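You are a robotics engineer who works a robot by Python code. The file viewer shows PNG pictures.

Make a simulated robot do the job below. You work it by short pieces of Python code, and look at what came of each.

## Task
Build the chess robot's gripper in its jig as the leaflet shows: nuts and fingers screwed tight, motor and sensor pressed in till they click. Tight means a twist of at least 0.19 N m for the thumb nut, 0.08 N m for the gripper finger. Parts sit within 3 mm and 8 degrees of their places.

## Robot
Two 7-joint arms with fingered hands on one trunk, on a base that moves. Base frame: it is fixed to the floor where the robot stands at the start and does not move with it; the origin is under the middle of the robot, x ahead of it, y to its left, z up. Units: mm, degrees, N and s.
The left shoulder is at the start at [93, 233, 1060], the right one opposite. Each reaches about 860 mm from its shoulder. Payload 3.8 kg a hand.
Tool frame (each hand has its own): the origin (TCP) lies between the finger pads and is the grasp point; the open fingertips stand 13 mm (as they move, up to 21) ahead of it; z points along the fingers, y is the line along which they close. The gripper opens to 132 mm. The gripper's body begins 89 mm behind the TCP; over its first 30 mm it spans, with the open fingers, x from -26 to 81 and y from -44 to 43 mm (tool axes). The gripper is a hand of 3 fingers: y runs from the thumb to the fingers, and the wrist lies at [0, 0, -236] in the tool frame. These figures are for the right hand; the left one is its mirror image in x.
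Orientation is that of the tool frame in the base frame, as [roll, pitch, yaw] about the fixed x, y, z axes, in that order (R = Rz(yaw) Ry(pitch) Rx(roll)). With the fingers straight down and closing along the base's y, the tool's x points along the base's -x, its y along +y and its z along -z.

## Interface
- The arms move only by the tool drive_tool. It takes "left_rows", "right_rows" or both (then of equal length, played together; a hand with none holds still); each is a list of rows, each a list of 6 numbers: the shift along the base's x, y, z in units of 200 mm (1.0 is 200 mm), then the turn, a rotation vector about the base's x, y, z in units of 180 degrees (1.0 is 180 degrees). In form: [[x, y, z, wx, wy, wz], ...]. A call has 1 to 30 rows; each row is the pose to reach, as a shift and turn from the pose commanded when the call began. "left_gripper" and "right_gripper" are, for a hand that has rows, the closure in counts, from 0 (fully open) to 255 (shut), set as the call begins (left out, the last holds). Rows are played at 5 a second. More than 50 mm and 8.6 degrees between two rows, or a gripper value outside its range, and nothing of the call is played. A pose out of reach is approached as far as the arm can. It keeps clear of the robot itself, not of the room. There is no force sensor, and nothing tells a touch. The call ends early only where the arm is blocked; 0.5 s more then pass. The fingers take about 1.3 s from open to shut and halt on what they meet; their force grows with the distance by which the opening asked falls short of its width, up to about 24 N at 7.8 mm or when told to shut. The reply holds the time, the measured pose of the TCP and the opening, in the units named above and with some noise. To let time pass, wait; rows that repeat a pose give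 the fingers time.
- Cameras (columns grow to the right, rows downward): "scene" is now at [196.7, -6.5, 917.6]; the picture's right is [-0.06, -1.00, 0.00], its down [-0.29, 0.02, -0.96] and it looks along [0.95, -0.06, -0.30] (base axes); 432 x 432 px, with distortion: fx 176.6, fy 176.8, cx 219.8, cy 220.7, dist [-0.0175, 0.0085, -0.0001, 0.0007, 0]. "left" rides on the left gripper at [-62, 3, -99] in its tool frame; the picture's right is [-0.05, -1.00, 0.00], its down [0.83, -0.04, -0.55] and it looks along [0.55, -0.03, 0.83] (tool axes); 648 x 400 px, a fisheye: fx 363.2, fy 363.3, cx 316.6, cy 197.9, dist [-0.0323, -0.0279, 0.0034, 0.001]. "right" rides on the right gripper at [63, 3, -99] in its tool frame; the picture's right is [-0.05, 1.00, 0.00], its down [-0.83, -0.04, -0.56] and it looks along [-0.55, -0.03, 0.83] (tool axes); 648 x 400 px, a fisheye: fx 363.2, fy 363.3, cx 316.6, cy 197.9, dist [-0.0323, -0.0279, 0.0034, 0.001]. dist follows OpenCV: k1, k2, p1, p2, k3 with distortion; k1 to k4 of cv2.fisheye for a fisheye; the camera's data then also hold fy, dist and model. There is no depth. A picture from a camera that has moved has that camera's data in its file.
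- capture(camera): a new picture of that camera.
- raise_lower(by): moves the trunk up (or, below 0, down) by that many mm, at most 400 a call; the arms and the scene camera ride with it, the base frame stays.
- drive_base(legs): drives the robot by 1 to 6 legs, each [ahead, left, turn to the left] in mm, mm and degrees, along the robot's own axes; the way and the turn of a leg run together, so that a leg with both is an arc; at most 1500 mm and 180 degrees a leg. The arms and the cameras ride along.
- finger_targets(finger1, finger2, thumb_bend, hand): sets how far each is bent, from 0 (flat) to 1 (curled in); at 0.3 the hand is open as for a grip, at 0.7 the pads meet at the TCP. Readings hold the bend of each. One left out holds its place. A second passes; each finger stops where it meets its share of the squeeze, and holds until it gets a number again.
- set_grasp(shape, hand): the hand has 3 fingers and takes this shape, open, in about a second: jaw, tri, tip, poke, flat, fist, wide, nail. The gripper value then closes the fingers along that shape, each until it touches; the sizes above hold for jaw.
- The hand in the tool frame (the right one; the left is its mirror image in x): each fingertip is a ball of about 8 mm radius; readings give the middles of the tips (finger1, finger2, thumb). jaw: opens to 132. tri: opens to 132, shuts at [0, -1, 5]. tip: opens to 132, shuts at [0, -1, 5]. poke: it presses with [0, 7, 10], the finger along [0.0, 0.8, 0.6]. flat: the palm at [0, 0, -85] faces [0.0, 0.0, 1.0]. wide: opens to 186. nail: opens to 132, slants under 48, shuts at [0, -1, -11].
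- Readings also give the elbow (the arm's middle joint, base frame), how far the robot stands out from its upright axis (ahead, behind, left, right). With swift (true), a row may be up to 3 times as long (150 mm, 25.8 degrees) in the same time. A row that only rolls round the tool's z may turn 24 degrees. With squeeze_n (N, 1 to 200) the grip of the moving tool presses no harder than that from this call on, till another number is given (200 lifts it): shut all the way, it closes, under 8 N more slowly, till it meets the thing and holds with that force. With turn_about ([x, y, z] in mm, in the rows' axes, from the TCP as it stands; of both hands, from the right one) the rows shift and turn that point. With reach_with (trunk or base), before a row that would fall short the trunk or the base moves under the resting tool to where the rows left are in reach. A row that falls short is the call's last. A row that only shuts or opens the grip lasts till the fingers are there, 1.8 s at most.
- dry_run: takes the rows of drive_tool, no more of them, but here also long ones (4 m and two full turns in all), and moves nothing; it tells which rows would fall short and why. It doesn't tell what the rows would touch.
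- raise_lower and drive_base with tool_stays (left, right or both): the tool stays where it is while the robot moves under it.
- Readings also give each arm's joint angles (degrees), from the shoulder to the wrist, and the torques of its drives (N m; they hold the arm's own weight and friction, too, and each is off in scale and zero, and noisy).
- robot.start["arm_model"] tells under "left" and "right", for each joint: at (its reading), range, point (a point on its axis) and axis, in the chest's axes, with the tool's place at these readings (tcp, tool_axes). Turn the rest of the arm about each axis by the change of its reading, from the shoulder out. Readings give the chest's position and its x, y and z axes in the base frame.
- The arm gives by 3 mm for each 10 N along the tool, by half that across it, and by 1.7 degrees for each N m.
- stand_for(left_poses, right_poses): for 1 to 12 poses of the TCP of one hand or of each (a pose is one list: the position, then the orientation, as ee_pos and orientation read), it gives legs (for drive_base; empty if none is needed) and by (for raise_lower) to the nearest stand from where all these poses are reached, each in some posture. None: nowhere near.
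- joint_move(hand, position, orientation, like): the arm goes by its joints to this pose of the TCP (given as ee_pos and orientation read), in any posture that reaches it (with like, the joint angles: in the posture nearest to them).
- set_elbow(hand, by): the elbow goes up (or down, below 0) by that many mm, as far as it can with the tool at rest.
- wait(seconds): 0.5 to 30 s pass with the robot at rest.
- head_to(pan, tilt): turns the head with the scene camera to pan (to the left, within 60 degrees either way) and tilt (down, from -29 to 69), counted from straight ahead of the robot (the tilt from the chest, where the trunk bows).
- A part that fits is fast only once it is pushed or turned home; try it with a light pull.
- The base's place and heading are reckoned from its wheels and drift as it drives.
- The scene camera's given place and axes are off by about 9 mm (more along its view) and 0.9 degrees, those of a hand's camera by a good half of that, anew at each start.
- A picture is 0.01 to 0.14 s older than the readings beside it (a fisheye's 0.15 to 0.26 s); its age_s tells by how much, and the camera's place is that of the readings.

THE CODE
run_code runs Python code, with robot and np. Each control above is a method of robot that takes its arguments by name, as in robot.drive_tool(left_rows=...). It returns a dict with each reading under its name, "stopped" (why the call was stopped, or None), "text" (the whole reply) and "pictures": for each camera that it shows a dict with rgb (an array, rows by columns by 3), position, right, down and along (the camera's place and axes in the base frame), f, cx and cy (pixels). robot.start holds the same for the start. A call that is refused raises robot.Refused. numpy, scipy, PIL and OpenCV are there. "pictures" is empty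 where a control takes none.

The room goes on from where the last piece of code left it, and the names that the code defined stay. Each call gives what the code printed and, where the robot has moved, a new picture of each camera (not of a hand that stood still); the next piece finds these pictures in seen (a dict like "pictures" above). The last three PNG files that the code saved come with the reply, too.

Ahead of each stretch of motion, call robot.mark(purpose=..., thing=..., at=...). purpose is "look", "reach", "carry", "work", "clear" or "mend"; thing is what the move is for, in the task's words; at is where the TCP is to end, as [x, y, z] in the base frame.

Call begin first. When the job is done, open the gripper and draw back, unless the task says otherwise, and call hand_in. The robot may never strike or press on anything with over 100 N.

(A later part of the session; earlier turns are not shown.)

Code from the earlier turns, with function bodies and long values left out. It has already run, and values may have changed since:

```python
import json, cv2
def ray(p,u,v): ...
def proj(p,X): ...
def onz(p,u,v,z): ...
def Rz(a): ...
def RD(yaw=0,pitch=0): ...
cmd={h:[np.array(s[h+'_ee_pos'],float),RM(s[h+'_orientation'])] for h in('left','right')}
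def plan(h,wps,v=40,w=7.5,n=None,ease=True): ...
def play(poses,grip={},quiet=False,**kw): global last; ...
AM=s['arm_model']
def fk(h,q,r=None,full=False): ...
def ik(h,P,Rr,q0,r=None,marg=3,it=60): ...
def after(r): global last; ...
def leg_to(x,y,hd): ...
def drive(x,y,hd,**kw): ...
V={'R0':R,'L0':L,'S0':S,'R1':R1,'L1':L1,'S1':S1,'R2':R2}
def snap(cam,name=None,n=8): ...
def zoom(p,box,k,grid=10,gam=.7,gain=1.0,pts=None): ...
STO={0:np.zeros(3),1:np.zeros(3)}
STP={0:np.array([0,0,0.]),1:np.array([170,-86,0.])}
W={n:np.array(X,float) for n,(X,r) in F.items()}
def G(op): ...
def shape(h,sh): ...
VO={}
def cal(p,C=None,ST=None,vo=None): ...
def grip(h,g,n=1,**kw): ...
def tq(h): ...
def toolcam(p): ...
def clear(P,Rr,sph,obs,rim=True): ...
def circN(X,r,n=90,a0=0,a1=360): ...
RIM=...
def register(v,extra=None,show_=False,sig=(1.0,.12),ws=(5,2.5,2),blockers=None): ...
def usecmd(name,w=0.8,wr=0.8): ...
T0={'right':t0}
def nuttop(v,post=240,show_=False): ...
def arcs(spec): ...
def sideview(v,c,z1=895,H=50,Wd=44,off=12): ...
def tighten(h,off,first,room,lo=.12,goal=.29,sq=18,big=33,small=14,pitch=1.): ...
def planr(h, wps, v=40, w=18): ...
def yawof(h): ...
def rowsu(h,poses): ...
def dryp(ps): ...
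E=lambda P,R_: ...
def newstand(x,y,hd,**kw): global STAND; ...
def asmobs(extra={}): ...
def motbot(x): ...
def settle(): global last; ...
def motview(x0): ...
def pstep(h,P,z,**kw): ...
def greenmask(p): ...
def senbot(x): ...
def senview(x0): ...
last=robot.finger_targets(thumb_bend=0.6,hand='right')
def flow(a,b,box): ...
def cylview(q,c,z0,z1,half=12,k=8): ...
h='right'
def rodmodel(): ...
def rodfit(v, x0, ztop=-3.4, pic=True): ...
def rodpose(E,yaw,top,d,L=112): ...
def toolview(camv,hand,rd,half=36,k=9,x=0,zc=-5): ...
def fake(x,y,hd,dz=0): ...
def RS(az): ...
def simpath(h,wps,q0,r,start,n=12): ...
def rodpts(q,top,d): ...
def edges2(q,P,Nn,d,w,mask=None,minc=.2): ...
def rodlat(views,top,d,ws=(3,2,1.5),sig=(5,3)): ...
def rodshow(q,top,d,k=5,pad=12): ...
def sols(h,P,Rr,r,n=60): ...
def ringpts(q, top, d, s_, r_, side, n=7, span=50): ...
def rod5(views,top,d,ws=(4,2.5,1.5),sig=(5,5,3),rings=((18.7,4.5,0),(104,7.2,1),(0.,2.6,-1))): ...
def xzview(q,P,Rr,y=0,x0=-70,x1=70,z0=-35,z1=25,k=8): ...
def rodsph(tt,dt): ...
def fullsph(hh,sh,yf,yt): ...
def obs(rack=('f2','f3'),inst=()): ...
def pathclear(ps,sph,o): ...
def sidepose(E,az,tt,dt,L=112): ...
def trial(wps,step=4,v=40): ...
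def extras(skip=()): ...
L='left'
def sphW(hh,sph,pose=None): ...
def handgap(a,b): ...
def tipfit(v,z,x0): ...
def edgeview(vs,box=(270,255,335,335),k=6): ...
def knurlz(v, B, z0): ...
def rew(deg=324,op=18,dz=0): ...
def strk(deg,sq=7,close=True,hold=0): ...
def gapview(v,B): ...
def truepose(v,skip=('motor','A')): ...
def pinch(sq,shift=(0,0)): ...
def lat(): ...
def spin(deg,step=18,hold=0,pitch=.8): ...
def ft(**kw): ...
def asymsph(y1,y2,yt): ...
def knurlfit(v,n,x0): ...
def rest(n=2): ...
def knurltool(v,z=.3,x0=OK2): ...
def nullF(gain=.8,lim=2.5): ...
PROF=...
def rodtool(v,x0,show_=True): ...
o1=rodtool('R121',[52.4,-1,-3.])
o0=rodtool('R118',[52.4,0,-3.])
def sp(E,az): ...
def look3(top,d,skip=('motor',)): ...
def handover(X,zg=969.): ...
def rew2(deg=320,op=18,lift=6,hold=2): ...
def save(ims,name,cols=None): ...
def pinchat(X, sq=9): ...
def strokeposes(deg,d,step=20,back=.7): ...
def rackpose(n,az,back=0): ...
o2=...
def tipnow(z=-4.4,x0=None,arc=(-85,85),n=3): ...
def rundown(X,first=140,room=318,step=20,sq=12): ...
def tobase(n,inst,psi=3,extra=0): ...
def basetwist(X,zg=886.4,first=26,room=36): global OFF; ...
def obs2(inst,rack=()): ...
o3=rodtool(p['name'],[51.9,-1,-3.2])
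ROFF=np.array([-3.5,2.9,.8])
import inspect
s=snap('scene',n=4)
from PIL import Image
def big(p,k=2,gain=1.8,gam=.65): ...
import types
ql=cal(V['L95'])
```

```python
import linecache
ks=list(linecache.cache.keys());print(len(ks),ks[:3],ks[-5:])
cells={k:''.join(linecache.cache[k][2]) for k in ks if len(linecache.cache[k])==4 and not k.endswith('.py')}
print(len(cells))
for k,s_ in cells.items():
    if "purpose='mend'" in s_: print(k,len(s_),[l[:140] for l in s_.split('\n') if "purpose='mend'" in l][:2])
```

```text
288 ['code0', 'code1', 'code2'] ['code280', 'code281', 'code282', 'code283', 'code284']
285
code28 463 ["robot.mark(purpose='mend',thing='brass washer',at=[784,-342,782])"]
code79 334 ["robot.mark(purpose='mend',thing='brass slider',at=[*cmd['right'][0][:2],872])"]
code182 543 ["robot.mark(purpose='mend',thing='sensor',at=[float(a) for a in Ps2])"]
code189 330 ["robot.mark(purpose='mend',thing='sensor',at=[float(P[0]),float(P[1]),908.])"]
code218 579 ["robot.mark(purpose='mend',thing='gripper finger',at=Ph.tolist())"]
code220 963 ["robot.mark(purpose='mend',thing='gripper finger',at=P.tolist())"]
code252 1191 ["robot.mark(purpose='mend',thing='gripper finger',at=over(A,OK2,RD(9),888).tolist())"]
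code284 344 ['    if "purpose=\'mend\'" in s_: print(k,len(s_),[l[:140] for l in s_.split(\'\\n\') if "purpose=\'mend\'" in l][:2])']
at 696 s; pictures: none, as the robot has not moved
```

```python
print(o1[0],o0[0],o2[0],o3[0])
print(cells['code28']);print(cells['code215'][:1500])
print(AM['right']['range'])
for P,yw in(([682,148,781],-96),([715,60,781],-80),([690,100,781],-90)):
    Pn=np.array(P)-ROFF
    a=robot.dry_run(right_rows=rowsu('right',[(Pn+[0,0,150],RD(yw)),(Pn,RD(yw))]));print(a['text'])
    print(robot.stand_for(right_poses=[[*Pn.tolist(),*RD(yw).as_euler('xyz',degrees=True).tolist()]])['text'])
```

```text
[52.55 -1.14 -3.47 -0.    0.99] [52.22  0.2  -3.75  0.    1.04] [51.51  0.84 26.66 -0.    1.  ] [52.19 -1.4  -2.8   0.01  1.02]

robot.mark(purpose='mend',thing='brass washer',at=[784,-342,782])
go('right',[rel('right',[0,0,16],RD(35))],v=10)
shape('right','nail')
go('right',[([785,-342.5,803],RD(35))],g=G(34),v=7,hold=3)
p=snap('right');print(last['right_joint torques'],last['right_bend'])
q=cal(p);X,r_,e=fitcirc(q,W['washer'],12.1,w=3);print(X,r_,e)
save(tipshow(p,box=(140,80,480,300),k=4,extra=[circ(X,r_)]),'a.png')
save(zoom(snap('scene'),(340,150,432,240),8,20,gain=1.3),'b.png')

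    n=np.stack([tt[:,1],-tt[
[[-66.0, 170.0], [-23.0, 147.0], [-147.0, 147.0], [2.0, 144.0], [-164.0, 164.0], [-115.0, 115.0], [-172.0, 172.0]]
right hand would fall short: row 1, 2 (row 1: the arm is stretched; short by 16.0 mm and 10.0 degrees; no clear posture reaches the last pose from here; it does with the base 71.0 mm ahead and 71.0 to the left; it does with the tool turned by [30.0, -3.0, 0.0] degrees about the base axes; with reach_with the robot looks for a place from which the rows are in reach)
right fingertips at the last pose, as now bent (base frame): [[688.0, 158.0, 793.0], [686.0, 134.0, 793.0], [680.0, 147.0, 794.0]]
legs: [[150.0, 75.0, 0.0]]
by: 0.0
right hand would fall short: row 1, 2 (row 1: the arm is stretched; short by 7.0 mm and 4.0 degrees; the last pose is in reach with the trunk moved by -50.0 mm; with reach_with the robot looks for a place from which the rows are in reach)
right fingertips at the last pose, as now bent (base frame): [[718.0, 70.0, 793.0], [723.0, 47.0, 793.0], [713.0, 57.0, 794.0]]
legs: [[150.0, 75.0, 0.0]]
by: 0.0
right hand would fall short: row 1, 2 (row 1: the arm is stretched; short by 7.0 mm and 5.0 degrees; the last pose is in reach with the trunk moved by -100.0 mm; with reach_with the robot looks for a place from which the rows are in reach)
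right fingertips at the last pose, as now bent (base frame): [[695.0, 110.0, 793.0], [696.0, 86.0, 793.0], [688.0, 98.0, 794.0]]
legs: [[150.0, 75.0, 0.0]]
by: 0.0
at 698 s; pictures: scene
```

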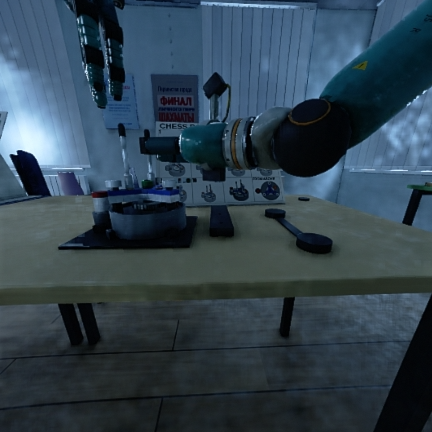

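```python
print(cells['code29'][:900]);print(cells['code30'][:700])
print(STP,STO)
for k,s_ in cells.items():
    if 'newstand(' in s_ or 'drive(' in s_: print(k,[l[:120] for l in s_.split('\n') if 'newstand(' in l or 'drive(' in l][:2])
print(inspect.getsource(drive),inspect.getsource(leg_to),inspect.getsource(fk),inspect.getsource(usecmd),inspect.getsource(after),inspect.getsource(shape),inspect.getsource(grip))
qs=cal(V['S72'])
for uv in((0,283),(100,283),(216,283),(330,281),(431,277)): print(np.round(onz(qs,*uv,784.5)))
```

```text
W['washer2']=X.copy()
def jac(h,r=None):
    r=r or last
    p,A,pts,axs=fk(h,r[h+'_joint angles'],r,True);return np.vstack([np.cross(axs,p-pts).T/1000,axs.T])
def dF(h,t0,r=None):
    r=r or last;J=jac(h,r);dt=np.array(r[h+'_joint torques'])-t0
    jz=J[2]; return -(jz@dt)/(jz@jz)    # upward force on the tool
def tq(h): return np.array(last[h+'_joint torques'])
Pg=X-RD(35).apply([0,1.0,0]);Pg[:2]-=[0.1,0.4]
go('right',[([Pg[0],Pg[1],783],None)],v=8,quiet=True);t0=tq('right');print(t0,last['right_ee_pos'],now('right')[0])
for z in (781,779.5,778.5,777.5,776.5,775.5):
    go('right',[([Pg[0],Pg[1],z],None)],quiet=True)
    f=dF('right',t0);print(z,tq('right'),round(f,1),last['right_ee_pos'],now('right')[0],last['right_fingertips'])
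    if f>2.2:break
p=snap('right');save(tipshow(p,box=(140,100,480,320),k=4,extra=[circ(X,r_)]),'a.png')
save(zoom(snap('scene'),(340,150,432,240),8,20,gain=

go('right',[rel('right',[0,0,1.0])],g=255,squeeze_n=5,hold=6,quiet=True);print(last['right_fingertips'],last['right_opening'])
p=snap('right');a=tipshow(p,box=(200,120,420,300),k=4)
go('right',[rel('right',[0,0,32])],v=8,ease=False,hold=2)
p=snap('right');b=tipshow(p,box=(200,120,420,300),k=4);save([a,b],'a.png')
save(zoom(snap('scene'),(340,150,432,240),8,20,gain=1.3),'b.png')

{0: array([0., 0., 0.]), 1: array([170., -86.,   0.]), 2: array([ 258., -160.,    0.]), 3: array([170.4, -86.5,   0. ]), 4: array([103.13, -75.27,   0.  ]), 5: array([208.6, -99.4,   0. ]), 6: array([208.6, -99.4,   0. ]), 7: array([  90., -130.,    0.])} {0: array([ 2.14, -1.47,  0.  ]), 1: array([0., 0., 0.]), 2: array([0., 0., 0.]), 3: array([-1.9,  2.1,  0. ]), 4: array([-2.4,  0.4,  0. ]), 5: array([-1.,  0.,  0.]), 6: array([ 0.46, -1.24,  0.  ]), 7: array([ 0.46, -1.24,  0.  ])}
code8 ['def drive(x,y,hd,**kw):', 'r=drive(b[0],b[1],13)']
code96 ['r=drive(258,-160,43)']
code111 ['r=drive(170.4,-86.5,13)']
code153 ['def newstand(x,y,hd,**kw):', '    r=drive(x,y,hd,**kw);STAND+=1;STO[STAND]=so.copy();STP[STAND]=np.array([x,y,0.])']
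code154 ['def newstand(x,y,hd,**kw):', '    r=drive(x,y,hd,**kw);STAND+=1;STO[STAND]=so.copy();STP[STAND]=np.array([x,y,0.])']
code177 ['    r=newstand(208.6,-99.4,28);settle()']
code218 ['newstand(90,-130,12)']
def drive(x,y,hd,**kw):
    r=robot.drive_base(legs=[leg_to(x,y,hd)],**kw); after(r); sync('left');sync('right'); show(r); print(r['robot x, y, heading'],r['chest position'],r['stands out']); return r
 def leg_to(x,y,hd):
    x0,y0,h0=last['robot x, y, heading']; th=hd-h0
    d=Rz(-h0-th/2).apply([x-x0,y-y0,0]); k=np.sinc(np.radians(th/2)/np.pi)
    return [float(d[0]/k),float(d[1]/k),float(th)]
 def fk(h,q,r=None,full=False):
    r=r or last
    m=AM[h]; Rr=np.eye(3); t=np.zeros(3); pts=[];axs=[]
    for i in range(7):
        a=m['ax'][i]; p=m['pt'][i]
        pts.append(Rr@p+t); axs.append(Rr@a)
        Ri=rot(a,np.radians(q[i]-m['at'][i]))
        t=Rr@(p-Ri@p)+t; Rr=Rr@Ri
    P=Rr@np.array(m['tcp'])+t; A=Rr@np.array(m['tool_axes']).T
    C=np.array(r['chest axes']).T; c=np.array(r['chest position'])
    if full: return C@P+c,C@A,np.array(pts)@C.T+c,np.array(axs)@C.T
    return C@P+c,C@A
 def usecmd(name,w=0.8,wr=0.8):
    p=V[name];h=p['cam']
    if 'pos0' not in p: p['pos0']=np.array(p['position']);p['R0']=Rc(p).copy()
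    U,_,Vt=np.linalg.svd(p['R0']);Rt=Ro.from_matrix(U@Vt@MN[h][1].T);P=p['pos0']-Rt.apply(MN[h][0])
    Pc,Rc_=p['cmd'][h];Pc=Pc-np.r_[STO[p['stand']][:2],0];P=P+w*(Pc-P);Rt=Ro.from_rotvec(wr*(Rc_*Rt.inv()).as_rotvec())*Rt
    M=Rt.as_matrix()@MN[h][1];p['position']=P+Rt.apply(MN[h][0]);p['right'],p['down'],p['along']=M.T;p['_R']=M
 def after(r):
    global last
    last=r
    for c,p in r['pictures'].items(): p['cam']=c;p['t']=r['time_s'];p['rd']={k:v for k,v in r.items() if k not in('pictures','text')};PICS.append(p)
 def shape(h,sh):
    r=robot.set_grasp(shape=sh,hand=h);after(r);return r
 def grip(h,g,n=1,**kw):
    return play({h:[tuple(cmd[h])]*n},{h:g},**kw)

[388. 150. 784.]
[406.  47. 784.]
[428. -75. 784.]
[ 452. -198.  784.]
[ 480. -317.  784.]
at 698 s; pictures: none, as the robot has not moved
```

```python
for k,p in V.items():
    if k[0] in 'RL' and 'rd' in p and 'cmd' in p:
        hh=p['cam'];rd=p['rd']
        if hh+'_ee_pos' in rd and rd[hh+'_ee_pos'][2]<790: print(k,rd[hh+'_shape'],np.round(p['cmd'][hh][0],1),rd[hh+'_ee_pos'],rd[hh+'_opening'],p['stand'])
Pg=np.array([685,146,780.])
for stand in [(93.1,-131.1,35),(130,-110,25),(165,-80,14),(150,-95,22)]:
    rf=fake(*stand);print('STAND',stand)
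    q=simpath(h,[('back',[560,0,940],RS(70)),('mid',[640,60,1000],RD(-102,45)),('hover',Pg+[0,0,120],RD(-96)),('grip',Pg,RD(-96)),('lift',[690,60,900],RD(-96)),('up',[610,0,955],RS(78)),('C',[574,56,920],RS(72)),('back',[560,10,925],RS(72))],last['right_joint angles'],rf,cmd[h])
    q=simpath('left',[('view',[560,260,960],RD(138)),('C197',[569,57,969],RD(197)),('C80',[569,57,969],RD(80)),('C-30',[569,57,969],RD(-30)),('C-111',[569,57,887],RD(-111))],last['left_joint angles'],rf,cmd['left'])
```

```text
R8 nail [ 784.5 -344.1  775.5] [785.1, -344.2, 776.8] 34.2 1
R9 nail [ 784.5 -344.1  776.5] [784.9, -344.3, 776.9] 15.1 1
STAND (93.1, -131.1, 35)
back [ 131.   97. -144.  141.  -77.  -54. -121.] err 34.9 margin 3 elbow [ 572. -436. 1120.] turn 2
mid [ 167.   49. -144.  134.   60.  -49. -169.] err 318.5 margin 3 elbow [ 480. -123. 1281.] turn 135
hover [ 167.   51. -144.  124.   42.  -30. -169.] err 307.0 margin 3 elbow [ 495. -145. 1282.] turn 45
grip [ 141.   32. -141.   60.  -31.   59. -111.] err 188.0 margin 3 elbow [ 549.  -85. 1149.] turn 0
lift [ 158.   48. -144.   78.  -35.   64. -111.] err 0.3 margin 3 elbow [ 547. -179. 1244.] turn 0
up [ 161.  125. -144.  138. -161.   -2.  -26.] err 45.6 margin 3 elbow [ 486. -534. 1070.] turn 90
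C [ 163.  111. -144.  141. -161.   10.  -15.] err 94.3 margin 3 elbow [ 527. -491. 1121.] turn 6
back [ 158.  123. -144.  141. -161.   -2.  -27.] err 92.6 margin 3 elbow [ 488. -532. 1077.] turn 0
view [140.  40. -93.  61. -66.  93.  62.] err 0.3 margin 22 elbow [ 266.  304. 1170.] turn 0
C197 [150.  22. -96.  64. -55.  87. 140.] err 0.3 margin 20 elbow [ 306.  200. 1204.] turn 59
C80 [143.  22. -82.  64. -67.  94.  27.] err 0.2 margin 21 elbow [ 317.  215. 1171.] turn 117
C-30 [138.  21. -73.  64. -75. 100. -81.] err 0.1 margin 15 elbow [ 324.  219. 1148.] turn 110
C-111 [ 128.   21.  -73.   70.  -83.   95. -158.] err 0.1 margin 14 elbow [ 331.  235. 1094.] turn 81
STAND (130, -110, 25)
back [ 133.   79. -144.  141.  -73.  -62. -122.] err 38.2 margin 3 elbow [ 599. -410. 1130.] turn 2
mid [ 167.   48. -144.  131.   45.  -28. -169.] err 319.8 margin 3 elbow [ 510. -162. 1280.] turn 135
hover [ 167.   36. -144.  113.   42.  -13. -169.] err 306.4 margin 3 elbow [ 517. -179. 1282.] turn 45
grip [ 167.   21. -144.  115.   55.  -22. -169.] err 155.7 margin 3 elbow [ 477. -105. 1268.] turn 0
lift [ 167.   43. -144.  125.   42.  -26. -169.] err 162.2 margin 3 elbow [ 532. -217. 1282.] turn 0
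up [  90.   97.  -82.  140.  -67.  -27. -123.] err 140.9 margin 3 elbow [ 549. -504. 1076.] turn 90
C [  68.   75.  -61.  141.  -35.  -35. -169.] err 8.3 margin 3 elbow [ 577. -457.  954.] turn 6
back [  40.   74.  -33.  141.  -41.  -18. -169.] err 26.7 margin 3 elbow [ 515. -515.  915.] turn 0
view [141.  63. -94.  89. -66.  90.  76.] err 0.3 margin 20 elbow [ 286.  378. 1185.] turn 0
C197 [152.  40. -99.  88. -55.  82. 155.] err 0.0 margin 17 elbow [ 353.  262. 1232.] turn 59
C80 [141.  40. -82.  88. -66.  92.  44.] err 0.2 margin 19 elbow [ 373.  282. 1183.] turn 117
C-30 [133.  38. -70.  88. -74. 100. -63.] err 0.1 margin 15 elbow [ 387.  286. 1146.] turn 110
C-111 [ 123.   36.  -69.   94.  -83.   97. -141.] err 0.1 margin 15 elbow [ 395.  297. 1085.] turn 81
STAND (165, -80, 14)
back [ 136.   66. -144.  141.  -72.  -66. -121.] err 36.7 margin 3 elbow [ 601. -394. 1142.] turn 2
mid [ 162.    2. -144.   45.  -24.  112. -114.] err 86.7 margin 3 elbow [ 479.  -56. 1209.] turn 135
hover [ 157.   12. -138.   55.  -18.   71. -117.] err 26.6 margin 3 elbow [ 520.  -93. 1209.] turn 45
grip [ 148.    7. -141.   57.  -20.   58. -115.] err 0.1 margin 6 elbow [ 538.  -77. 1152.] turn 0
lift [ 164.   24. -142.   77.  -20.   60. -119.] err 0.3 margin 5 elbow [ 525. -157. 1260.] turn 0
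up [ 135.   81. -131.  139.  -74.  -41. -114.] err 0.3 margin 3 elbow [ 563. -466. 1140.] turn 90
C [ 142.   48. -144.  141.  -52.  -77. -124.] err 3.3 margin 3 elbow [ 613. -292. 1167.] turn 6
back [ 135.   62. -144.  141.  -69.  -68. -124.] err 25.6 margin 3 elbow [ 609. -375. 1138.] turn 0
view [144.  83. -96. 111. -65.  90.  89.] err 0.2 margin 17 elbow [ 319.  436. 1183.] turn 0
C197 [ 157.   53. -102.  107.  -54.   77.  169.] err 0.0 margin 3 elbow [ 410.  306. 1253.] turn 59
C80 [143.  54. -84. 107. -63.  89.  59.] err 0.2 margin 12 elbow [ 438.  326. 1199.] turn 117
C-30 [132.  52. -69. 107. -69.  98. -47.] err 0.1 margin 17 elbow [ 458.  330. 1153.] turn 110
C-111 [ 119.   49.  -67.  112.  -80.   96. -125.] err 0.1 margin 17 elbow [ 471.  337. 1086.] turn 81
STAND (150, -95, 22)
back [ 131.   76. -144.  141.  -76.  -64. -122.] err 45.0 margin 3 elbow [ 611. -404. 1126.] turn 2
mid [ 167.   47. -144.  131.   41.  -20. -169.] err 319.7 margin 3 elbow [ 525. -164. 1280.] turn 135
hover [ 167.   34. -144.  112.   38.   -7. -169.] err 305.3 margin 3 elbow [ 530. -175. 1281.] turn 45
grip [ 167.   18. -144.  114.   53.  -18. -169.] err 143.4 margin 3 elbow [ 490.  -96. 1264.] turn 0
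lift [ 167.   42. -144.  124.   39.  -21. -169.] err 154.0 margin 3 elbow [ 543. -216. 1282.] turn 0
up [  47.   84.  -29.  141.  -30.  -12. -165.] err 132.5 margin 3 elbow [ 528. -528.  979.] turn 90
C [  67.   72.  -61.  141.  -38.  -32. -169.] err 16.0 margin 3 elbow [ 578. -459.  940.] turn 6
back [  39.   71.  -33.  141.  -44.  -14. -169.] err 33.6 margin 3 elbow [ 508. -515.  900.] turn 0
view [142.  70. -95.  98. -65.  89.  82.] err 0.2 margin 19 elbow [ 299.  405. 1188.] turn 0
C197 [154.  44. -99.  96. -55.  80. 161.] err 0.0 margin 11 elbow [ 377.  283. 1241.] turn 59
C80 [141.  44. -81.  96. -65.  91.  51.] err 0.2 margin 17 elbow [ 401.  304. 1186.] turn 117
C-30 [132.  42. -68.  96. -72. 100. -56.] err 0.1 margin 15 elbow [ 417.  307. 1145.] turn 110
C-111 [ 121.   40.  -67.  101.  -83.   98. -134.] err 0.1 margin 15 elbow [ 427.  317. 1080.] turn 81
at 698 s; pictures: none, as the robot has not moved
```

```python
Pg=np.array([685,146,777.])
def shiftpose(c,stand):
    b=last['robot x, y, heading'];Z=Rz(stand[2]-b[2]);return (Z.apply(np.array(c[0])-[b[0],b[1],0])+[stand[0],stand[1],0],Z*c[1])
print(np.degrees((RD(68-180,-90)*RS(68).inv()).magnitude()))
q0=simpath(h,[('mid',[590,45,985],RD(-105,-45)),('hover',[615,85,1005],RD(-98))],last['right_joint angles'],last,cmd[h])
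qL0=simpath(L,[('away',[430,150,1005],RD(160))],last['left_joint angles'],last,cmd[L])
for stand in [(165,-80,14),(165,-60,12),(150,-50,12),(170,-86,16)]:
    rf=fake(*stand);st=shiftpose(([615,85,1005],RD(-98)),stand);print('STAND',stand,st[0],fk(h,q0,rf,True)[2][1],fk(L,qL0,rf,True)[2][1])
    q=simpath(h,[('hover',Pg+[0,0,60],RD(-96)),('grip',Pg,RD(-96)),('grip2',[712,70,777],RD(-85)),('lift',[700,30,880],RD(-85,-20)),('up',[620,0,955],RS(100)),('C',[574,56,920],RS(100)),('back',[583,0,925],RS(100))],q0,rf,st)
    q=simpath(L,[('C190',[569,57,969],RD(190)),('C80',[569,57,969],RD(80)),('C-30',[569,57,969],RD(-30)),('C-111',[569,57,887],RD(-111))],qL0,rf,shiftpose(([430,150,1005],RD(160)),stand))
```

```text
2.5444437451708134e-14
mid [ 167.   52. -127.  110.  -48.   15.  -90.] err 16.0 margin 3 elbow [ 457. -370. 1283.] turn 46
hover [ 156.   14. -117.   39.  -35.   91. -112.] err 0.1 margin 4 elbow [ 451. -163. 1210.] turn 46
away [156.  86. -95. 122. -56.  93. 125.] err 0.1 margin 14 elbow [ 240.  378. 1208.] turn 22
STAND (165, -80, 14) [ 677.81  156.87 1005.  ] [ 307.41 -283.84 1056.64] [ 194.69  164.99 1056.56]
hover [ 146.   16. -122.   58.  -40.   68. -106.] err 0.3 margin 15 elbow [ 560. -111. 1163.] turn 0
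grip [ 141.   13. -124.   58.  -42.   63. -105.] err 0.0 margin 23 elbow [ 566. -102. 1131.] turn 0
grip2 [ 142.   26. -126.   72.  -47.   58. -117.] err 0.1 margin 21 elbow [ 593. -165. 1155.] turn 11
lift [ 150.   52. -121.   95.  -45.   47. -121.] err 0.3 margin 20 elbow [ 590. -302. 1215.] turn 20
up [  63.   70.  -35.  118.  -26.   30. -169.] err 0.1 margin 3 elbow [ 533. -502.  934.] turn 70
C [  67.   64.  -47.  123.  -34.   18. -168.] err 0.1 margin 3 elbow [ 551. -469.  912.] turn 0
back [  55.   69.  -33.  124.  -31.   27. -169.] err 0.1 margin 3 elbow [ 513. -510.  910.] turn 0
C190 [155.  54. -99. 107. -56.  79. 163.] err 0.0 margin 9 elbow [ 415.  310. 1244.] turn 28
C80 [142.  54. -82. 107. -64.  90.  60.] err 0.2 margin 16 elbow [ 440.  327. 1194.] turn 110
C-30 [131.  51. -68. 107. -69.  99. -46.] err 0.1 margin 16 elbow [ 460.  330. 1149.] turn 110
C-111 [ 118.   49.  -66.  112.  -81.   97. -124.] err 0.1 margin 16 elbow [ 472.  337. 1081.] turn 81
STAND (165, -60, 12) [ 685.76  158.83 1005.  ] [ 300.21 -268.69 1056.64] [ 203.22  183.81 1056.56]
hover [ 147.   17. -122.   61.  -41.   67. -107.] err 0.3 margin 15 elbow [ 558. -108. 1169.] turn 2
grip [ 142.   14. -124.   61.  -43.   62. -106.] err 0.0 margin 23 elbow [ 565.  -99. 1136.] turn 0
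grip2 [ 142.   27. -125.   73.  -48.   57. -118.] err 0.1 margin 22 elbow [ 589. -162. 1158.] turn 11
lift [ 150.   52. -120.   95.  -45.   48. -123.] err 0.3 margin 20 elbow [ 582. -299. 1214.] turn 20
up [  62.   70.  -34.  117.  -25.   34. -169.] err 0.3 margin 3 elbow [ 518. -494.  932.] turn 70
C [  66.   64.  -45.  123.  -34.   21. -168.] err 0.1 margin 3 elbow [ 533. -464.  909.] turn 0
back [  54.   68.  -32.  123.  -31.   31. -169.] err 0.1 margin 3 elbow [ 496. -503.  907.] turn 0
C190 [155.  53. -99. 108. -55.  79. 166.] err 0.0 margin 6 elbow [ 429.  318. 1247.] turn 30
C80 [142.  53. -82. 108. -63.  89.  63.] err 0.2 margin 14 elbow [ 455.  333. 1195.] turn 110
C-30 [132.  51. -68. 107. -69.  99. -43.] err 0.1 margin 16 elbow [ 476.  336. 1149.] turn 110
C-111 [ 119.   48.  -66.  113.  -81.   97. -121.] err 0.1 margin 16 elbow [ 489.  342. 1080.] turn 81
STAND (150, -50, 12) [ 670.76  168.83 1005.  ] [ 285.21 -258.69 1056.64] [ 188.22  193.81 1056.56]
hover [ 146.   18. -122.   60.  -41.   68. -109.] err 0.3 margin 15 elbow [ 548. -104. 1165.] turn 2
grip [ 141.   15. -124.   59.  -43.   62. -108.] err 0.0 margin 23 elbow [ 556.  -96. 1133.] turn 0
grip2 [ 141.   28. -125.   71.  -48.   58. -121.] err 0.1 margin 22 elbow [ 579. -158. 1153.] turn 11
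lift [ 149.   53. -120.   93.  -45.   49. -126.] err 0.3 margin 21 elbow [ 570. -294. 1208.] turn 20
up [  62.   69.  -32.  114.  -25.   37. -169.] err 0.3 margin 3 elbow [ 501. -484.  929.] turn 70
C [  64.   64.  -42.  120.  -33.   25. -168.] err 0.1 margin 3 elbow [ 513. -458.  905.] turn 0
back [  53.   68.  -29.  120.  -31.   34. -169.] err 0.2 margin 3 elbow [ 478. -493.  904.] turn 0
C190 [155.  50. -99. 103. -55.  79. 165.] err 0.0 margin 7 elbow [ 423.  315. 1244.] turn 30
C80 [142.  50. -82. 103. -64.  90.  61.] err 0.2 margin 15 elbow [ 449.  330. 1193.] turn 110
C-30 [132.  48. -68. 103. -70.  99. -45.] err 0.1 margin 16 elbow [ 468.  333. 1149.] turn 110
C-111 [ 119.   46.  -67.  109.  -82.   97. -123.] err 0.1 margin 16 elbow [ 480.  340. 1082.] turn 81
STAND (170, -86, 16) [ 674.23  168.62 1005.  ] [ 319.43 -284.75 1056.64] [ 191.12  159.88 1056.56]
hover [ 147.   18. -123.   61.  -40.   67. -104.] err 0.3 margin 15 elbow [ 570. -113. 1170.] turn 2
grip [ 142.   15. -125.   61.  -42.   61. -103.] err 0.0 margin 22 elbow [ 576. -104. 1138.] turn 0
grip2 [ 143.   28. -126.   75.  -47.   56. -115.] err 0.1 margin 21 elbow [ 603. -166. 1161.] turn 11
lift [ 151.   54. -122.   97.  -46.   46. -119.] err 0.3 margin 19 elbow [ 599. -304. 1219.] turn 20
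up [  59.   72.  -32.  121.  -26.   28. -169.] err 0.1 margin 3 elbow [ 542. -507.  936.] turn 70
C [  66.   65.  -46.  125.  -34.   15. -167.] err 0.1 margin 3 elbow [ 563. -471.  914.] turn 0
back [  52.   70.  -31.  127.  -32.   25. -169.] err 0.3 margin 3 elbow [ 524. -514.  912.] turn 0
C190 [155.  52. -99. 106. -56.  79. 162.] err 0.0 margin 10 elbow [ 410.  307. 1244.] turn 26
C80 [142.  52. -81. 106. -64.  90.  59.] err 0.2 margin 16 elbow [ 435.  324. 1193.] turn 110
C-30 [131.  50. -68. 106. -70.  99. -47.] err 0.1 margin 16 elbow [ 455.  327. 1148.] turn 110
C-111 [ 119.   48.  -66.  112.  -81.   98. -126.] err 0.1 margin 16 elbow [ 467.  335. 1080.] turn 81
at 698 s; pictures: none, as the robot has not moved
```

```python
lo,hi=np.array(AM[h]['range']).T
for stand in [(165,-60,12),(140,-50,12),(120,-40,12),(100,-20,12)]:
    rf=fake(*stand);print('STAND',stand)
    q,e,el=ik(h,np.array([685,146,777.]),RD(-96),[142,14,-124,61,-43,62,-106],rf);print('  grip',np.round(q),round(e,1))
    for az in(68,78,88,98):
        best=None
        for q3 in(-135,-120,-105,-90):
            q,e,el=ik(h,np.array([574,56,920.]),RS(az),[129,53,q3,127,-42,-40,-132],rf,it=100);m=np.minimum(q-lo,hi-q).min()
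            if e<1 and(best is None or m>best[0]): best=(m,q,el)
        print('  ',az,None if best is None else (round(best[0]),np.round(best[1]),np.round(best[2])))
```

```text
STAND (165, -60, 12)
  grip [ 142.   14. -124.   61.  -43.   62. -106.] 0.0
   68 None
   78 (5, array([ 127.,   66., -126.,  139.,  -63.,  -51., -128.]), array([ 597., -393., 1112.]))
   88 (11, array([ 124.,   70., -121.,  133.,  -83.,  -39., -108.]), array([ 588., -414., 1105.]))
   98 (19, array([ 125.,   70., -120.,  125., -108.,  -38.,  -83.]), array([ 590., -411., 1107.]))
STAND (140, -50, 12)
  grip [ 140.   15. -124.   56.  -43.   64. -110.] 0.0
   68 (3, array([ 138.,   56., -141.,  141.,  -53.,  -71., -127.]), array([ 578., -324., 1154.]))
   78 (8, array([ 126.,   70., -125.,  136.,  -68.,  -46., -121.]), array([ 563., -401., 1112.]))
   88 (15, array([ 124.,   73., -120.,  129.,  -91.,  -38.,  -99.]), array([ 558., -415., 1105.]))
   98 (24, array([ 125.,   71., -122.,  120., -114.,  -41.,  -76.]), array([ 562., -404., 1110.]))
STAND (120, -40, 12)
  grip [ 138.   16. -124.   52.  -43.   65. -113.] 0.1
   68 (5, array([ 128.,   68., -128.,  139.,  -56.,  -57., -131.]), array([ 548., -379., 1117.]))
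   78 (11, array([ 126.,   73., -124.,  133.,  -74.,  -43., -115.]), array([ 536., -405., 1111.]))
   88 (19, array([ 123.,   74., -120.,  125.,  -98.,  -37.,  -91.]), array([ 533., -413., 1105.]))
   98 (27, array([ 121.,   73., -116.,  117., -123.,  -40.,  -67.]), array([ 537., -408., 1098.]))
STAND (100, -20, 12)
  grip [ 137.   18. -124.   51.  -43.   66. -116.] 0.0
   68 (7, array([ 128.,   73., -128.,  137.,  -61.,  -52., -126.]), array([ 514., -386., 1118.]))
   78 (14, array([ 125.,   77., -124.,  130.,  -82.,  -40., -107.]), array([ 504., -405., 1110.]))
   88 (22, array([ 125.,   76., -122.,  122., -106.,  -39.,  -83.]), array([ 505., -403., 1110.]))
   98 (31, array([ 117.,   76., -112.,  113., -132.,  -41.,  -59.]), array([ 509., -405., 1089.]))
at 698 s; pictures: none, as the robot has not moved
```

```python
ql=cal(V['L95']);VO['S73']=VO['S72'].copy();qs=cal(V['S73'])
save([zoom(V['L95'],(460,160,648,400),4,20,gain=1.5,gam=.6),zoom(V['S73'],(140,100,300,220),6,10,gain=1.8,gam=.6)],'a.png')
c0=onz(ql,495.5,187,780);c1=onz(ql,302,368,780);print('corners',c0,c1)
# left edge of the leaflet: plane through the left camera and the edge, cut by the scene camera's ray to the top left corner
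o,r0=ray(ql,495.5,187);_,r1=ray(ql,560,248);n_=np.cross(r0,r1);os_,rs=ray(qs,155.5,121.5);X=os_+rs*((o-os_)@n_)/(rs@n_);print('top left',X)
```

```text
corners [753.68 166.74 780.  ] [ 894.73 -242.36  780.  ]
top left [1071.83  311.55 1086.74]
at 698 s; pictures: a.png
```

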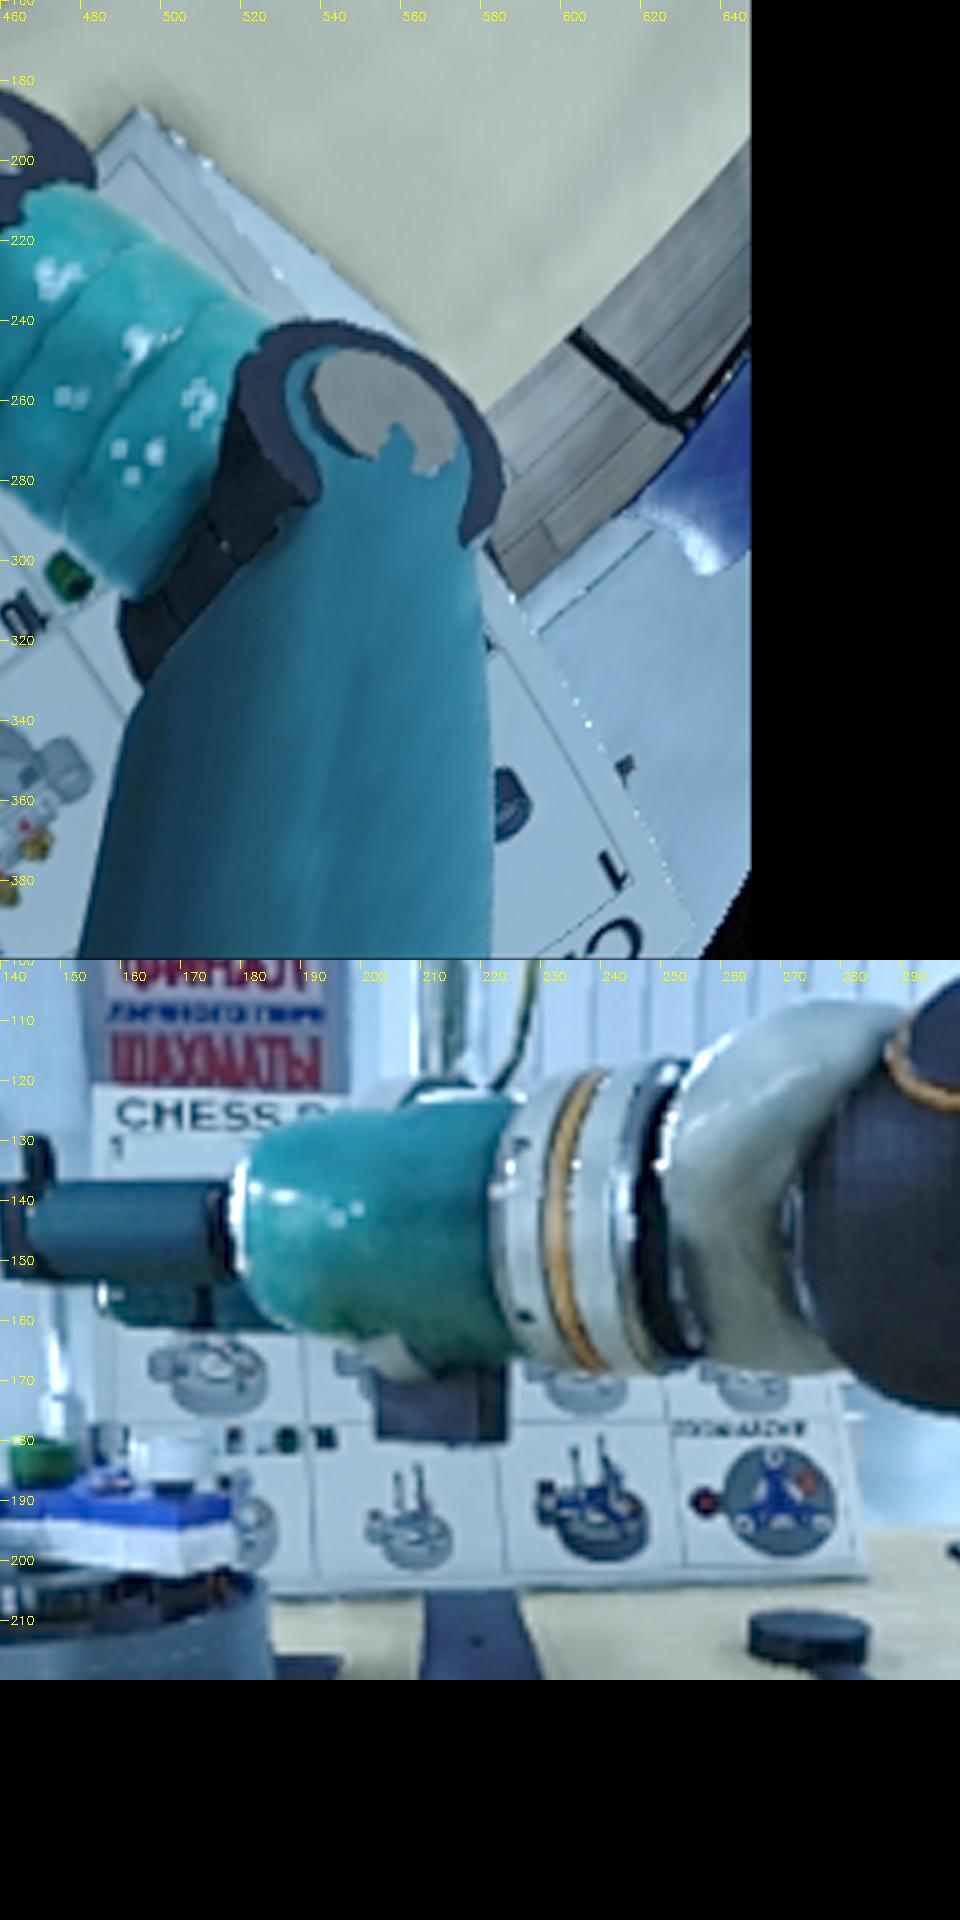

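```python
q=cal(V['R145']);eb=(c1-c0)/np.linalg.norm(c1-c0);nb=np.array([-eb[1],eb[0],0]);print(nb)
for uv in((221,176),(240,100),(272,2)):
    o,r_=ray(q,*uv);X=o+r_*((c0-o)@eb)/(r_@eb);print(np.round(X),'back',round((X-c0)@nb),'up',round(X[2]-780))
```

```text
[0.95 0.33 0.  ]
[752. 166. 782.] back -2 up 2
[784. 177. 843.] back 32 up 63
[830. 193. 926.] back 81 up 146
at 698 s; pictures: none, as the robot has not moved
```

```python
tL=np.array([685.,170.6,784.7]);dL=np.r_[Rz(264.3).apply([1,0,0])[:2],.03];dL/=np.linalg.norm(dL)
robot.mark(purpose='mend',thing='gripper finger',at=cmd[h][0].tolist())
r=newstand(108,-26,12,tool_stays='right');print(r['stopped']);print(cmd[h][0],cmd[L][0],yawof(L))
s=snap('scene');l=snap('left');p=snap('right')
print(truepose(l['name'],skip=('motor','A','B')),truepose(p['name'],skip=('motor','A','B')))
VO[s['name']]=VO['S72'].copy();register(s['name'],sig=(4,.15),ws=(5,3,2,1.5))
ql=cal(l);qr=cal(p);qs=cal(s)
allp=np.vstack([e[0] for e in extras(('motor',))]+[circN(RIM[:3],RIM[4],90)[0]])
save([zoom(ql,(0,0,648,400),2,0,gain=1.5,pts=np.vstack([proj(ql,allp),proj(ql,rodpts(ql,tL,dL)[0])]))],'a.png')
save([zoom(qs,(120,130,300,270),6,0,gain=1.8,gam=.6,pts=proj(qs,allp))],'b.png')
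```

```text
t 701.3 stopped None
  left [536.7, 205.8, 1000.2] [179.7, 0.1, -41.3] open 55.5 q [149.2, 67.9, -93.6, 103.4, -59.4, 91.1, 101.2] err [0. 0. 0.]
  right [573.2, 55.5, 929.3] [-63.3, -89.6, -48.9] open 0.0 q [126.4, 73.8, -124.9, 138.5, -58.5, -50.5, -128.6] err [0. 0. 0.]
[102.6, -27.8, 12.2] [151.7, -15.3, 1039.7] [532.0, 280.0, 464.0, 524.0]
None
[573.66  54.26 928.71] [ 537.16  204.56 1000.  ] 138.50017440591267
S74
L96 tcp [ 535.92  205.19 1000.84] err [-1.24  0.63  0.84] rot err [-0.09  0.26  0.13] tips [[-11.3, 44.1, 5.9], [12.3, 24.7, 4.6], [0.0, -24.3, 4.1]] 55.5
R147 tcp [572.2   56.62 930.97] err [-1.46  2.36  2.26] rot err [ 0.1  -0.13 -0.05] tips [[13.3, 2.2, -12.0], [-11.1, 2.9, -11.6], [-0.1, -4.9, -13.1]] 0.0
L96 reg [-0.99  3.83  2.4  -0.01  0.06 -0.65] n 136 med px 0.21
R147 reg [-3.11  2.45 -0.85  0.24  0.02 -0.43] n 119 med px 0.23
[-1.64  3.16  2.52] [-2.63  2.73 -0.01]
S74 reg [  2.48   1.89 -12.47   0.09  -2.41   0.01] n 138 med px 0.29
at 704 s; pictures: scene, left, a.png, b.png
```

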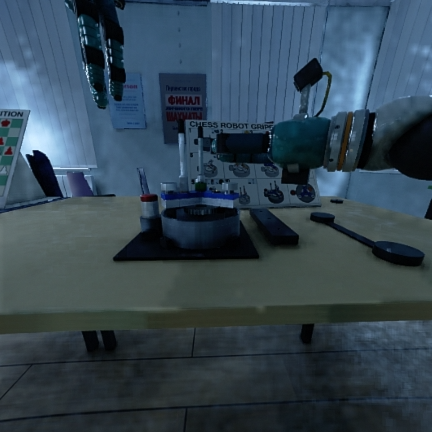

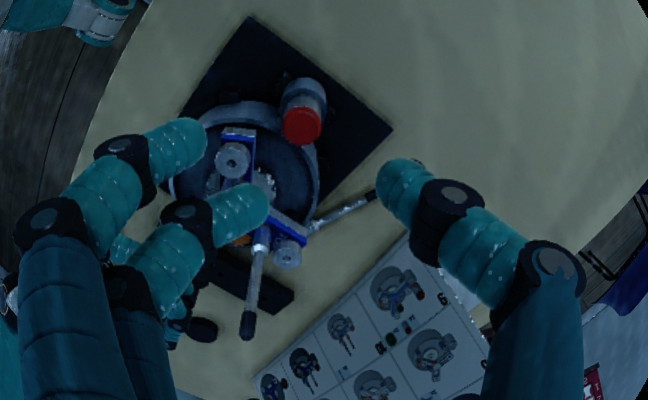

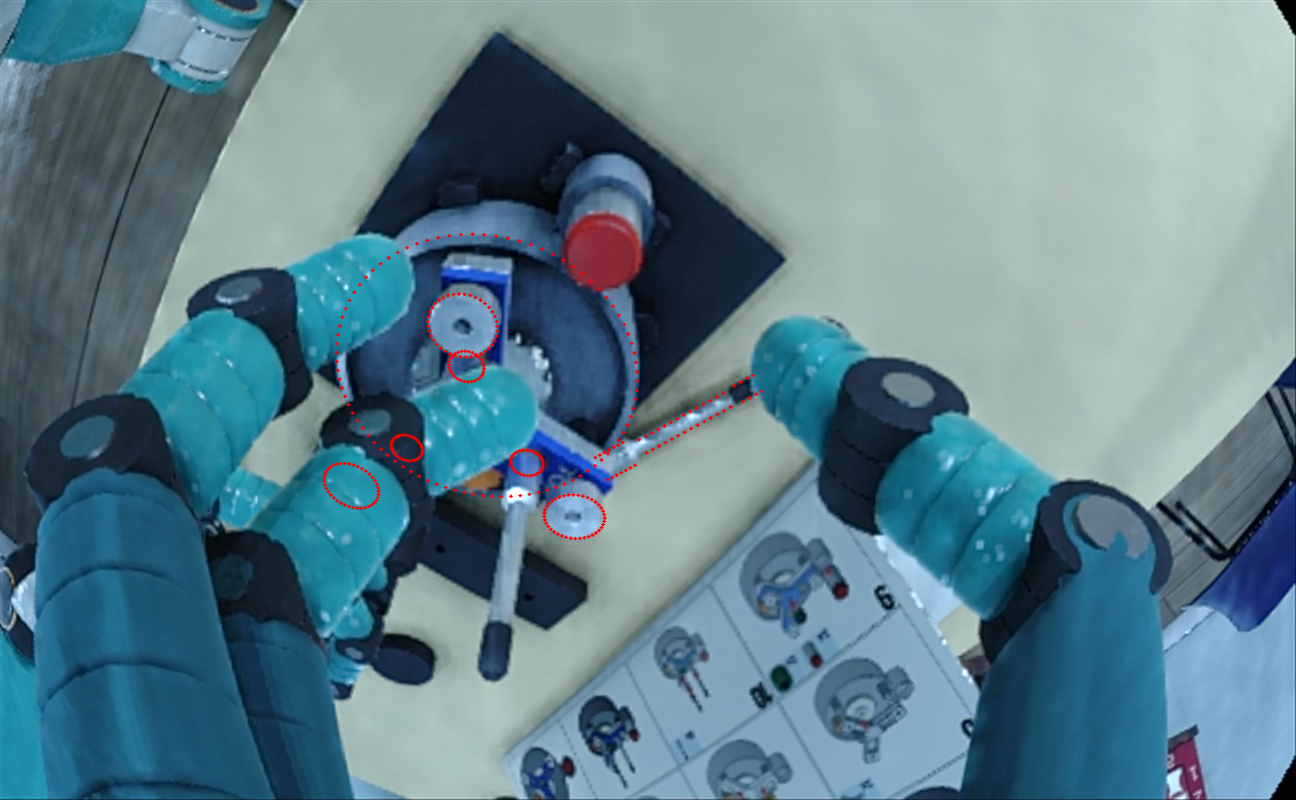

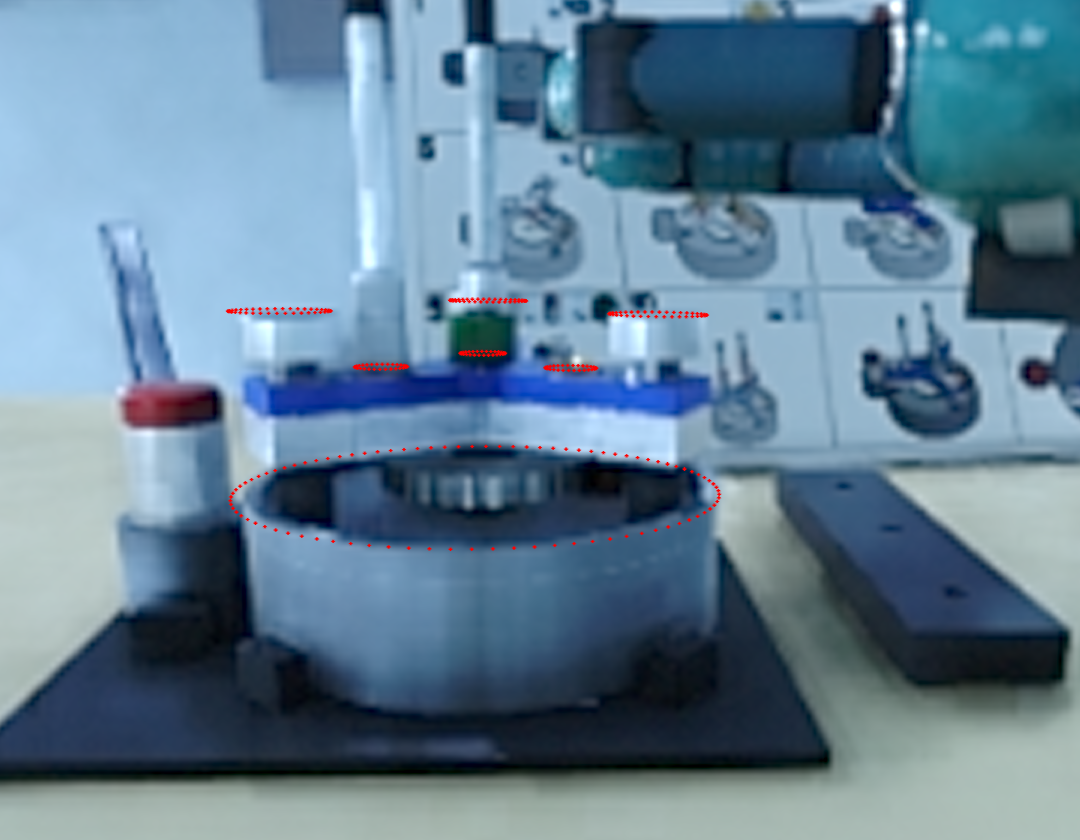

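```python
VO['S74']=np.zeros(6);register('S74',sig=(4,.1),ws=(6,4,2,1.5))
ROFF=np.array([-2.6,2.7,.8]);LOFF=np.array([-2.6,3.,1.])
nl=np.array([*(nb[:2]*np.cos(np.radians(29))),-np.sin(np.radians(29))])
def leafgap(S):
    Cc=S[:,:3]-c0;a=Cc@eb;d=-(Cc@nl);up=Cc@np.array([*(nb[:2]*np.sin(np.radians(29))),np.cos(np.radians(29))])
    return round(float((np.sqrt(np.maximum(d,0)**2+np.maximum(-a,0)**2+np.maximum(up-310,0)**2)-S[:,3]).min()),1)
def report(ps,sph,inst='AB'):
    SLw=sphW(L,np.vstack([asymsph(45,25,25),fullsph(L,'tri',25,25)]))
    for i,(P_,R_) in enumerate(ps):
        S=sphW(h,sph,(P_+ROFF,R_));print(i,np.round(P_),clear(P_+ROFF,R_,sph,obs2(inst)),'leaf',leafgap(S),'left',handgap(SLw,S),'zmin %.0f'%(S[:,2]-S[:,3]).min())
Gt=tL+21*dL;print(Gt)
Ph=np.array([Gt[0]+1,Gt[1],815])-ROFF
wps=[([612,22,937],RD(-108,-74)),([690,48,935],RD(-101,-40)),([703,112,890],RD(-97,-10)),(Ph+[3,-4,22],RD(-95.7)),(Ph,RD(-95.7))]
ps=plan(h,wps,v=30,w=7.5);ps+=[ps[-1]]*2
report(ps,fullsph(h,'nail',17,18));print(dryp({h:ps}))
qq=np.array(last['right_joint angles'])
for i,(p_,r_) in enumerate(ps):
    qq,e_,el=ik(h,p_,r_,qq);print(i,np.round(qq),round(e_,1),np.round(el))
```

```text
S74 reg [  2.25   1.89 -12.45   0.03  -2.44   0.  ] n 137 med px 0.3
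[682.92 149.71 785.33]
0 [579.  48. 930.] (33.9, 'nutC') leaf 222.6 left 121.5 zmin 890
1 [594.  31. 935.] (47.3, 'nutC') leaf 217.5 left 137.2 zmin 910
2 [611.  22. 937.] (51.9, 'nutC') leaf 208.3 left 148.0 zmin 921
3 [629.  23. 937.] (55.3, 'nutC') leaf 194.1 left 152.0 zmin 923
4 [648.  27. 937.] (51.5, 'FA') leaf 177.4 left 156.3 zmin 925
5 [667.  33. 936.] (47.6, 'FA') leaf 160.6 left 157.6 zmin 926
6 [682.  40. 936.] (46.7, 'FA') leaf 146.1 left 157.0 zmin 927
7 [690.  48. 935.] (43.8, 'FA') leaf 135.8 left 153.9 zmin 929
8 [695.  60. 931.] (33.8, 'FA') leaf 125.3 left 146.7 zmin 926
9 [699.  75. 921.] (22.0, 'FA') leaf 111.6 left 137.3 zmin 919
10 [702.  92. 908.] (17.3, 'FA') leaf 96.6 left 127.9 zmin 908
11 [703. 109. 893.] (23.8, 'FA') leaf 82.0 left 116.8 zmin 895
12 [700. 124. 874.] (23.0, 'nutA') leaf 69.7 left 96.9 zmin 877
13 [692. 139. 848.] (26.4, 'nutA') leaf 58.3 left 82.3 zmin 852
14 [688. 146. 823.] (20.2, 'rim') leaf 47.4 left 83.2 zmin 827
15 [687. 147. 814.] (16.6, 'rim') leaf 43.7 left 86.2 zmin 818
16 [687. 147. 814.] (16.6, 'rim') leaf 43.7 left 86.2 zmin 818
17 [687. 147. 814.] (16.6, 'rim') leaf 43.7 left 86.2 zmin 818
every row is in reach
True
0 [ 129.   77. -126.  138.  -59.  -46. -127.] 0.0 [ 510. -406. 1124.]
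1 [ 135.   83. -127.  137.  -59.  -32. -122.] 0.1 [ 485. -431. 1143.]
2 [ 140.   86. -126.  133.  -60.  -18. -116.] 0.1 [ 471. -441. 1155.]
3 [ 143.   85. -124.  128.  -59.   -6. -113.] 0.2 [ 472. -434. 1165.]
4 [ 141.   83. -117.  122.  -59.    6. -111.] 0.1 [ 480. -424. 1166.]
5 [ 141.   79. -113.  115.  -56.   17. -112.] 0.0 [ 493. -405. 1170.]
6 [ 142.   74. -111.  107.  -53.   27. -113.] 0.0 [ 505. -380. 1178.]
7 [ 144.   68. -111.  101.  -51.   36. -113.] 0.0 [ 515. -351. 1187.]
8 [ 145.   62. -112.   94.  -51.   43. -112.] 0.0 [ 523. -316. 1197.]
9 [ 146.   55. -112.   87.  -50.   50. -112.] 0.0 [ 530. -275. 1200.]
10 [ 145.   46. -113.   79.  -49.   57. -112.] 0.0 [ 535. -230. 1197.]
11 [ 144.   38. -114.   69.  -48.   64. -113.] 0.1 [ 536. -183. 1186.]
12 [ 143.   31. -114.   62.  -48.   69. -114.] 0.0 [ 534. -146. 1170.]
13 [ 141.   24. -116.   56.  -49.   72. -114.] 0.1 [ 529. -113. 1150.]
14 [ 139.   21. -116.   53.  -49.   72. -113.] 0.0 [ 527.  -96. 1133.]
15 [ 138.   20. -117.   53.  -49.   71. -113.] 0.1 [ 528.  -95. 1128.]
16 [ 138.   20. -117.   53.  -49.   71. -113.] 0.1 [ 528.  -95. 1128.]
17 [ 138.   20. -117.   53.  -49.   71. -113.] 0.1 [ 528.  -95. 1128.]
at 706 s; pictures: scene
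```

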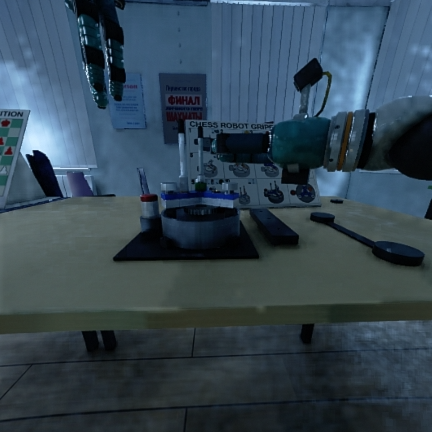

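```python
robot.mark(purpose='mend',thing='gripper finger',at=Ph.tolist())
r=play({h:ps},{h:G(19)});print(r['right_fingertips'],r['right_elbow'])
p=snap('right');usecmd(p['name']);t=toolcam(p);P0,R0=cmd[h];T0[h]=tq(h)
tt0=R0.inv().apply(tL-P0-ROFF);dt0=R0.inv().apply(dL);print('expected',tt0,dt0)
l=snap('left');print(truepose(l['name'],skip=('motor','A','B')));ql=cal(l)
save([zoom(t,(150,0,470,400),3,20,gain=1.5,gam=.6,pts=proj(t,rodpts(t,tt0,dt0)[0]))],'a.png')
save([zoom(ql,(200,60,520,320),3,20,gain=1.5,gam=.6,pts=proj(ql,rodpts(ql,tL,dL)[0]))],'b.png')
```

```text
t 710.3 stopped None
  right [685.5, 149.2, 813.1] [-180.0, -0.1, 84.2] open 18.1 q [138.9, 19.4, -119.0, 51.7, -46.7, 70.6, -114.2] err [-1.02  2.19 -1.1 ]
[[12.5, 17.2, -10.8], [-11.9, 18.4, -10.7], [0.1, -19.6, -12.9]] [524.7, -91.4, 1127.4]
R148 tcp [685.18 148.08 814.  ] err [-1.34  1.07 -0.2 ] rot err [ 0.08 -0.04 -0.02] tips [[12.5, 17.2, -10.8], [-11.9, 18.4, -10.7], [0.1, -19.6, -12.9]] 18.1
expected [20.89 -1.   30.3 ] [-1.   -0.   -0.03]
L97 tcp [ 535.94  205.1  1000.95] err [-1.22  0.54  0.95] rot err [-0.09  0.25  0.13] tips [[-11.3, 44.1, 5.9], [12.3, 24.7, 4.6], [0.0, -24.3, 4.1]] 55.5
L97 reg [-1.32  3.19  2.16  0.02  0.09 -0.44] n 135 med px 0.25
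[-1.88  2.73  2.27]
at 710 s; pictures: scene, right, a.png, b.png
```

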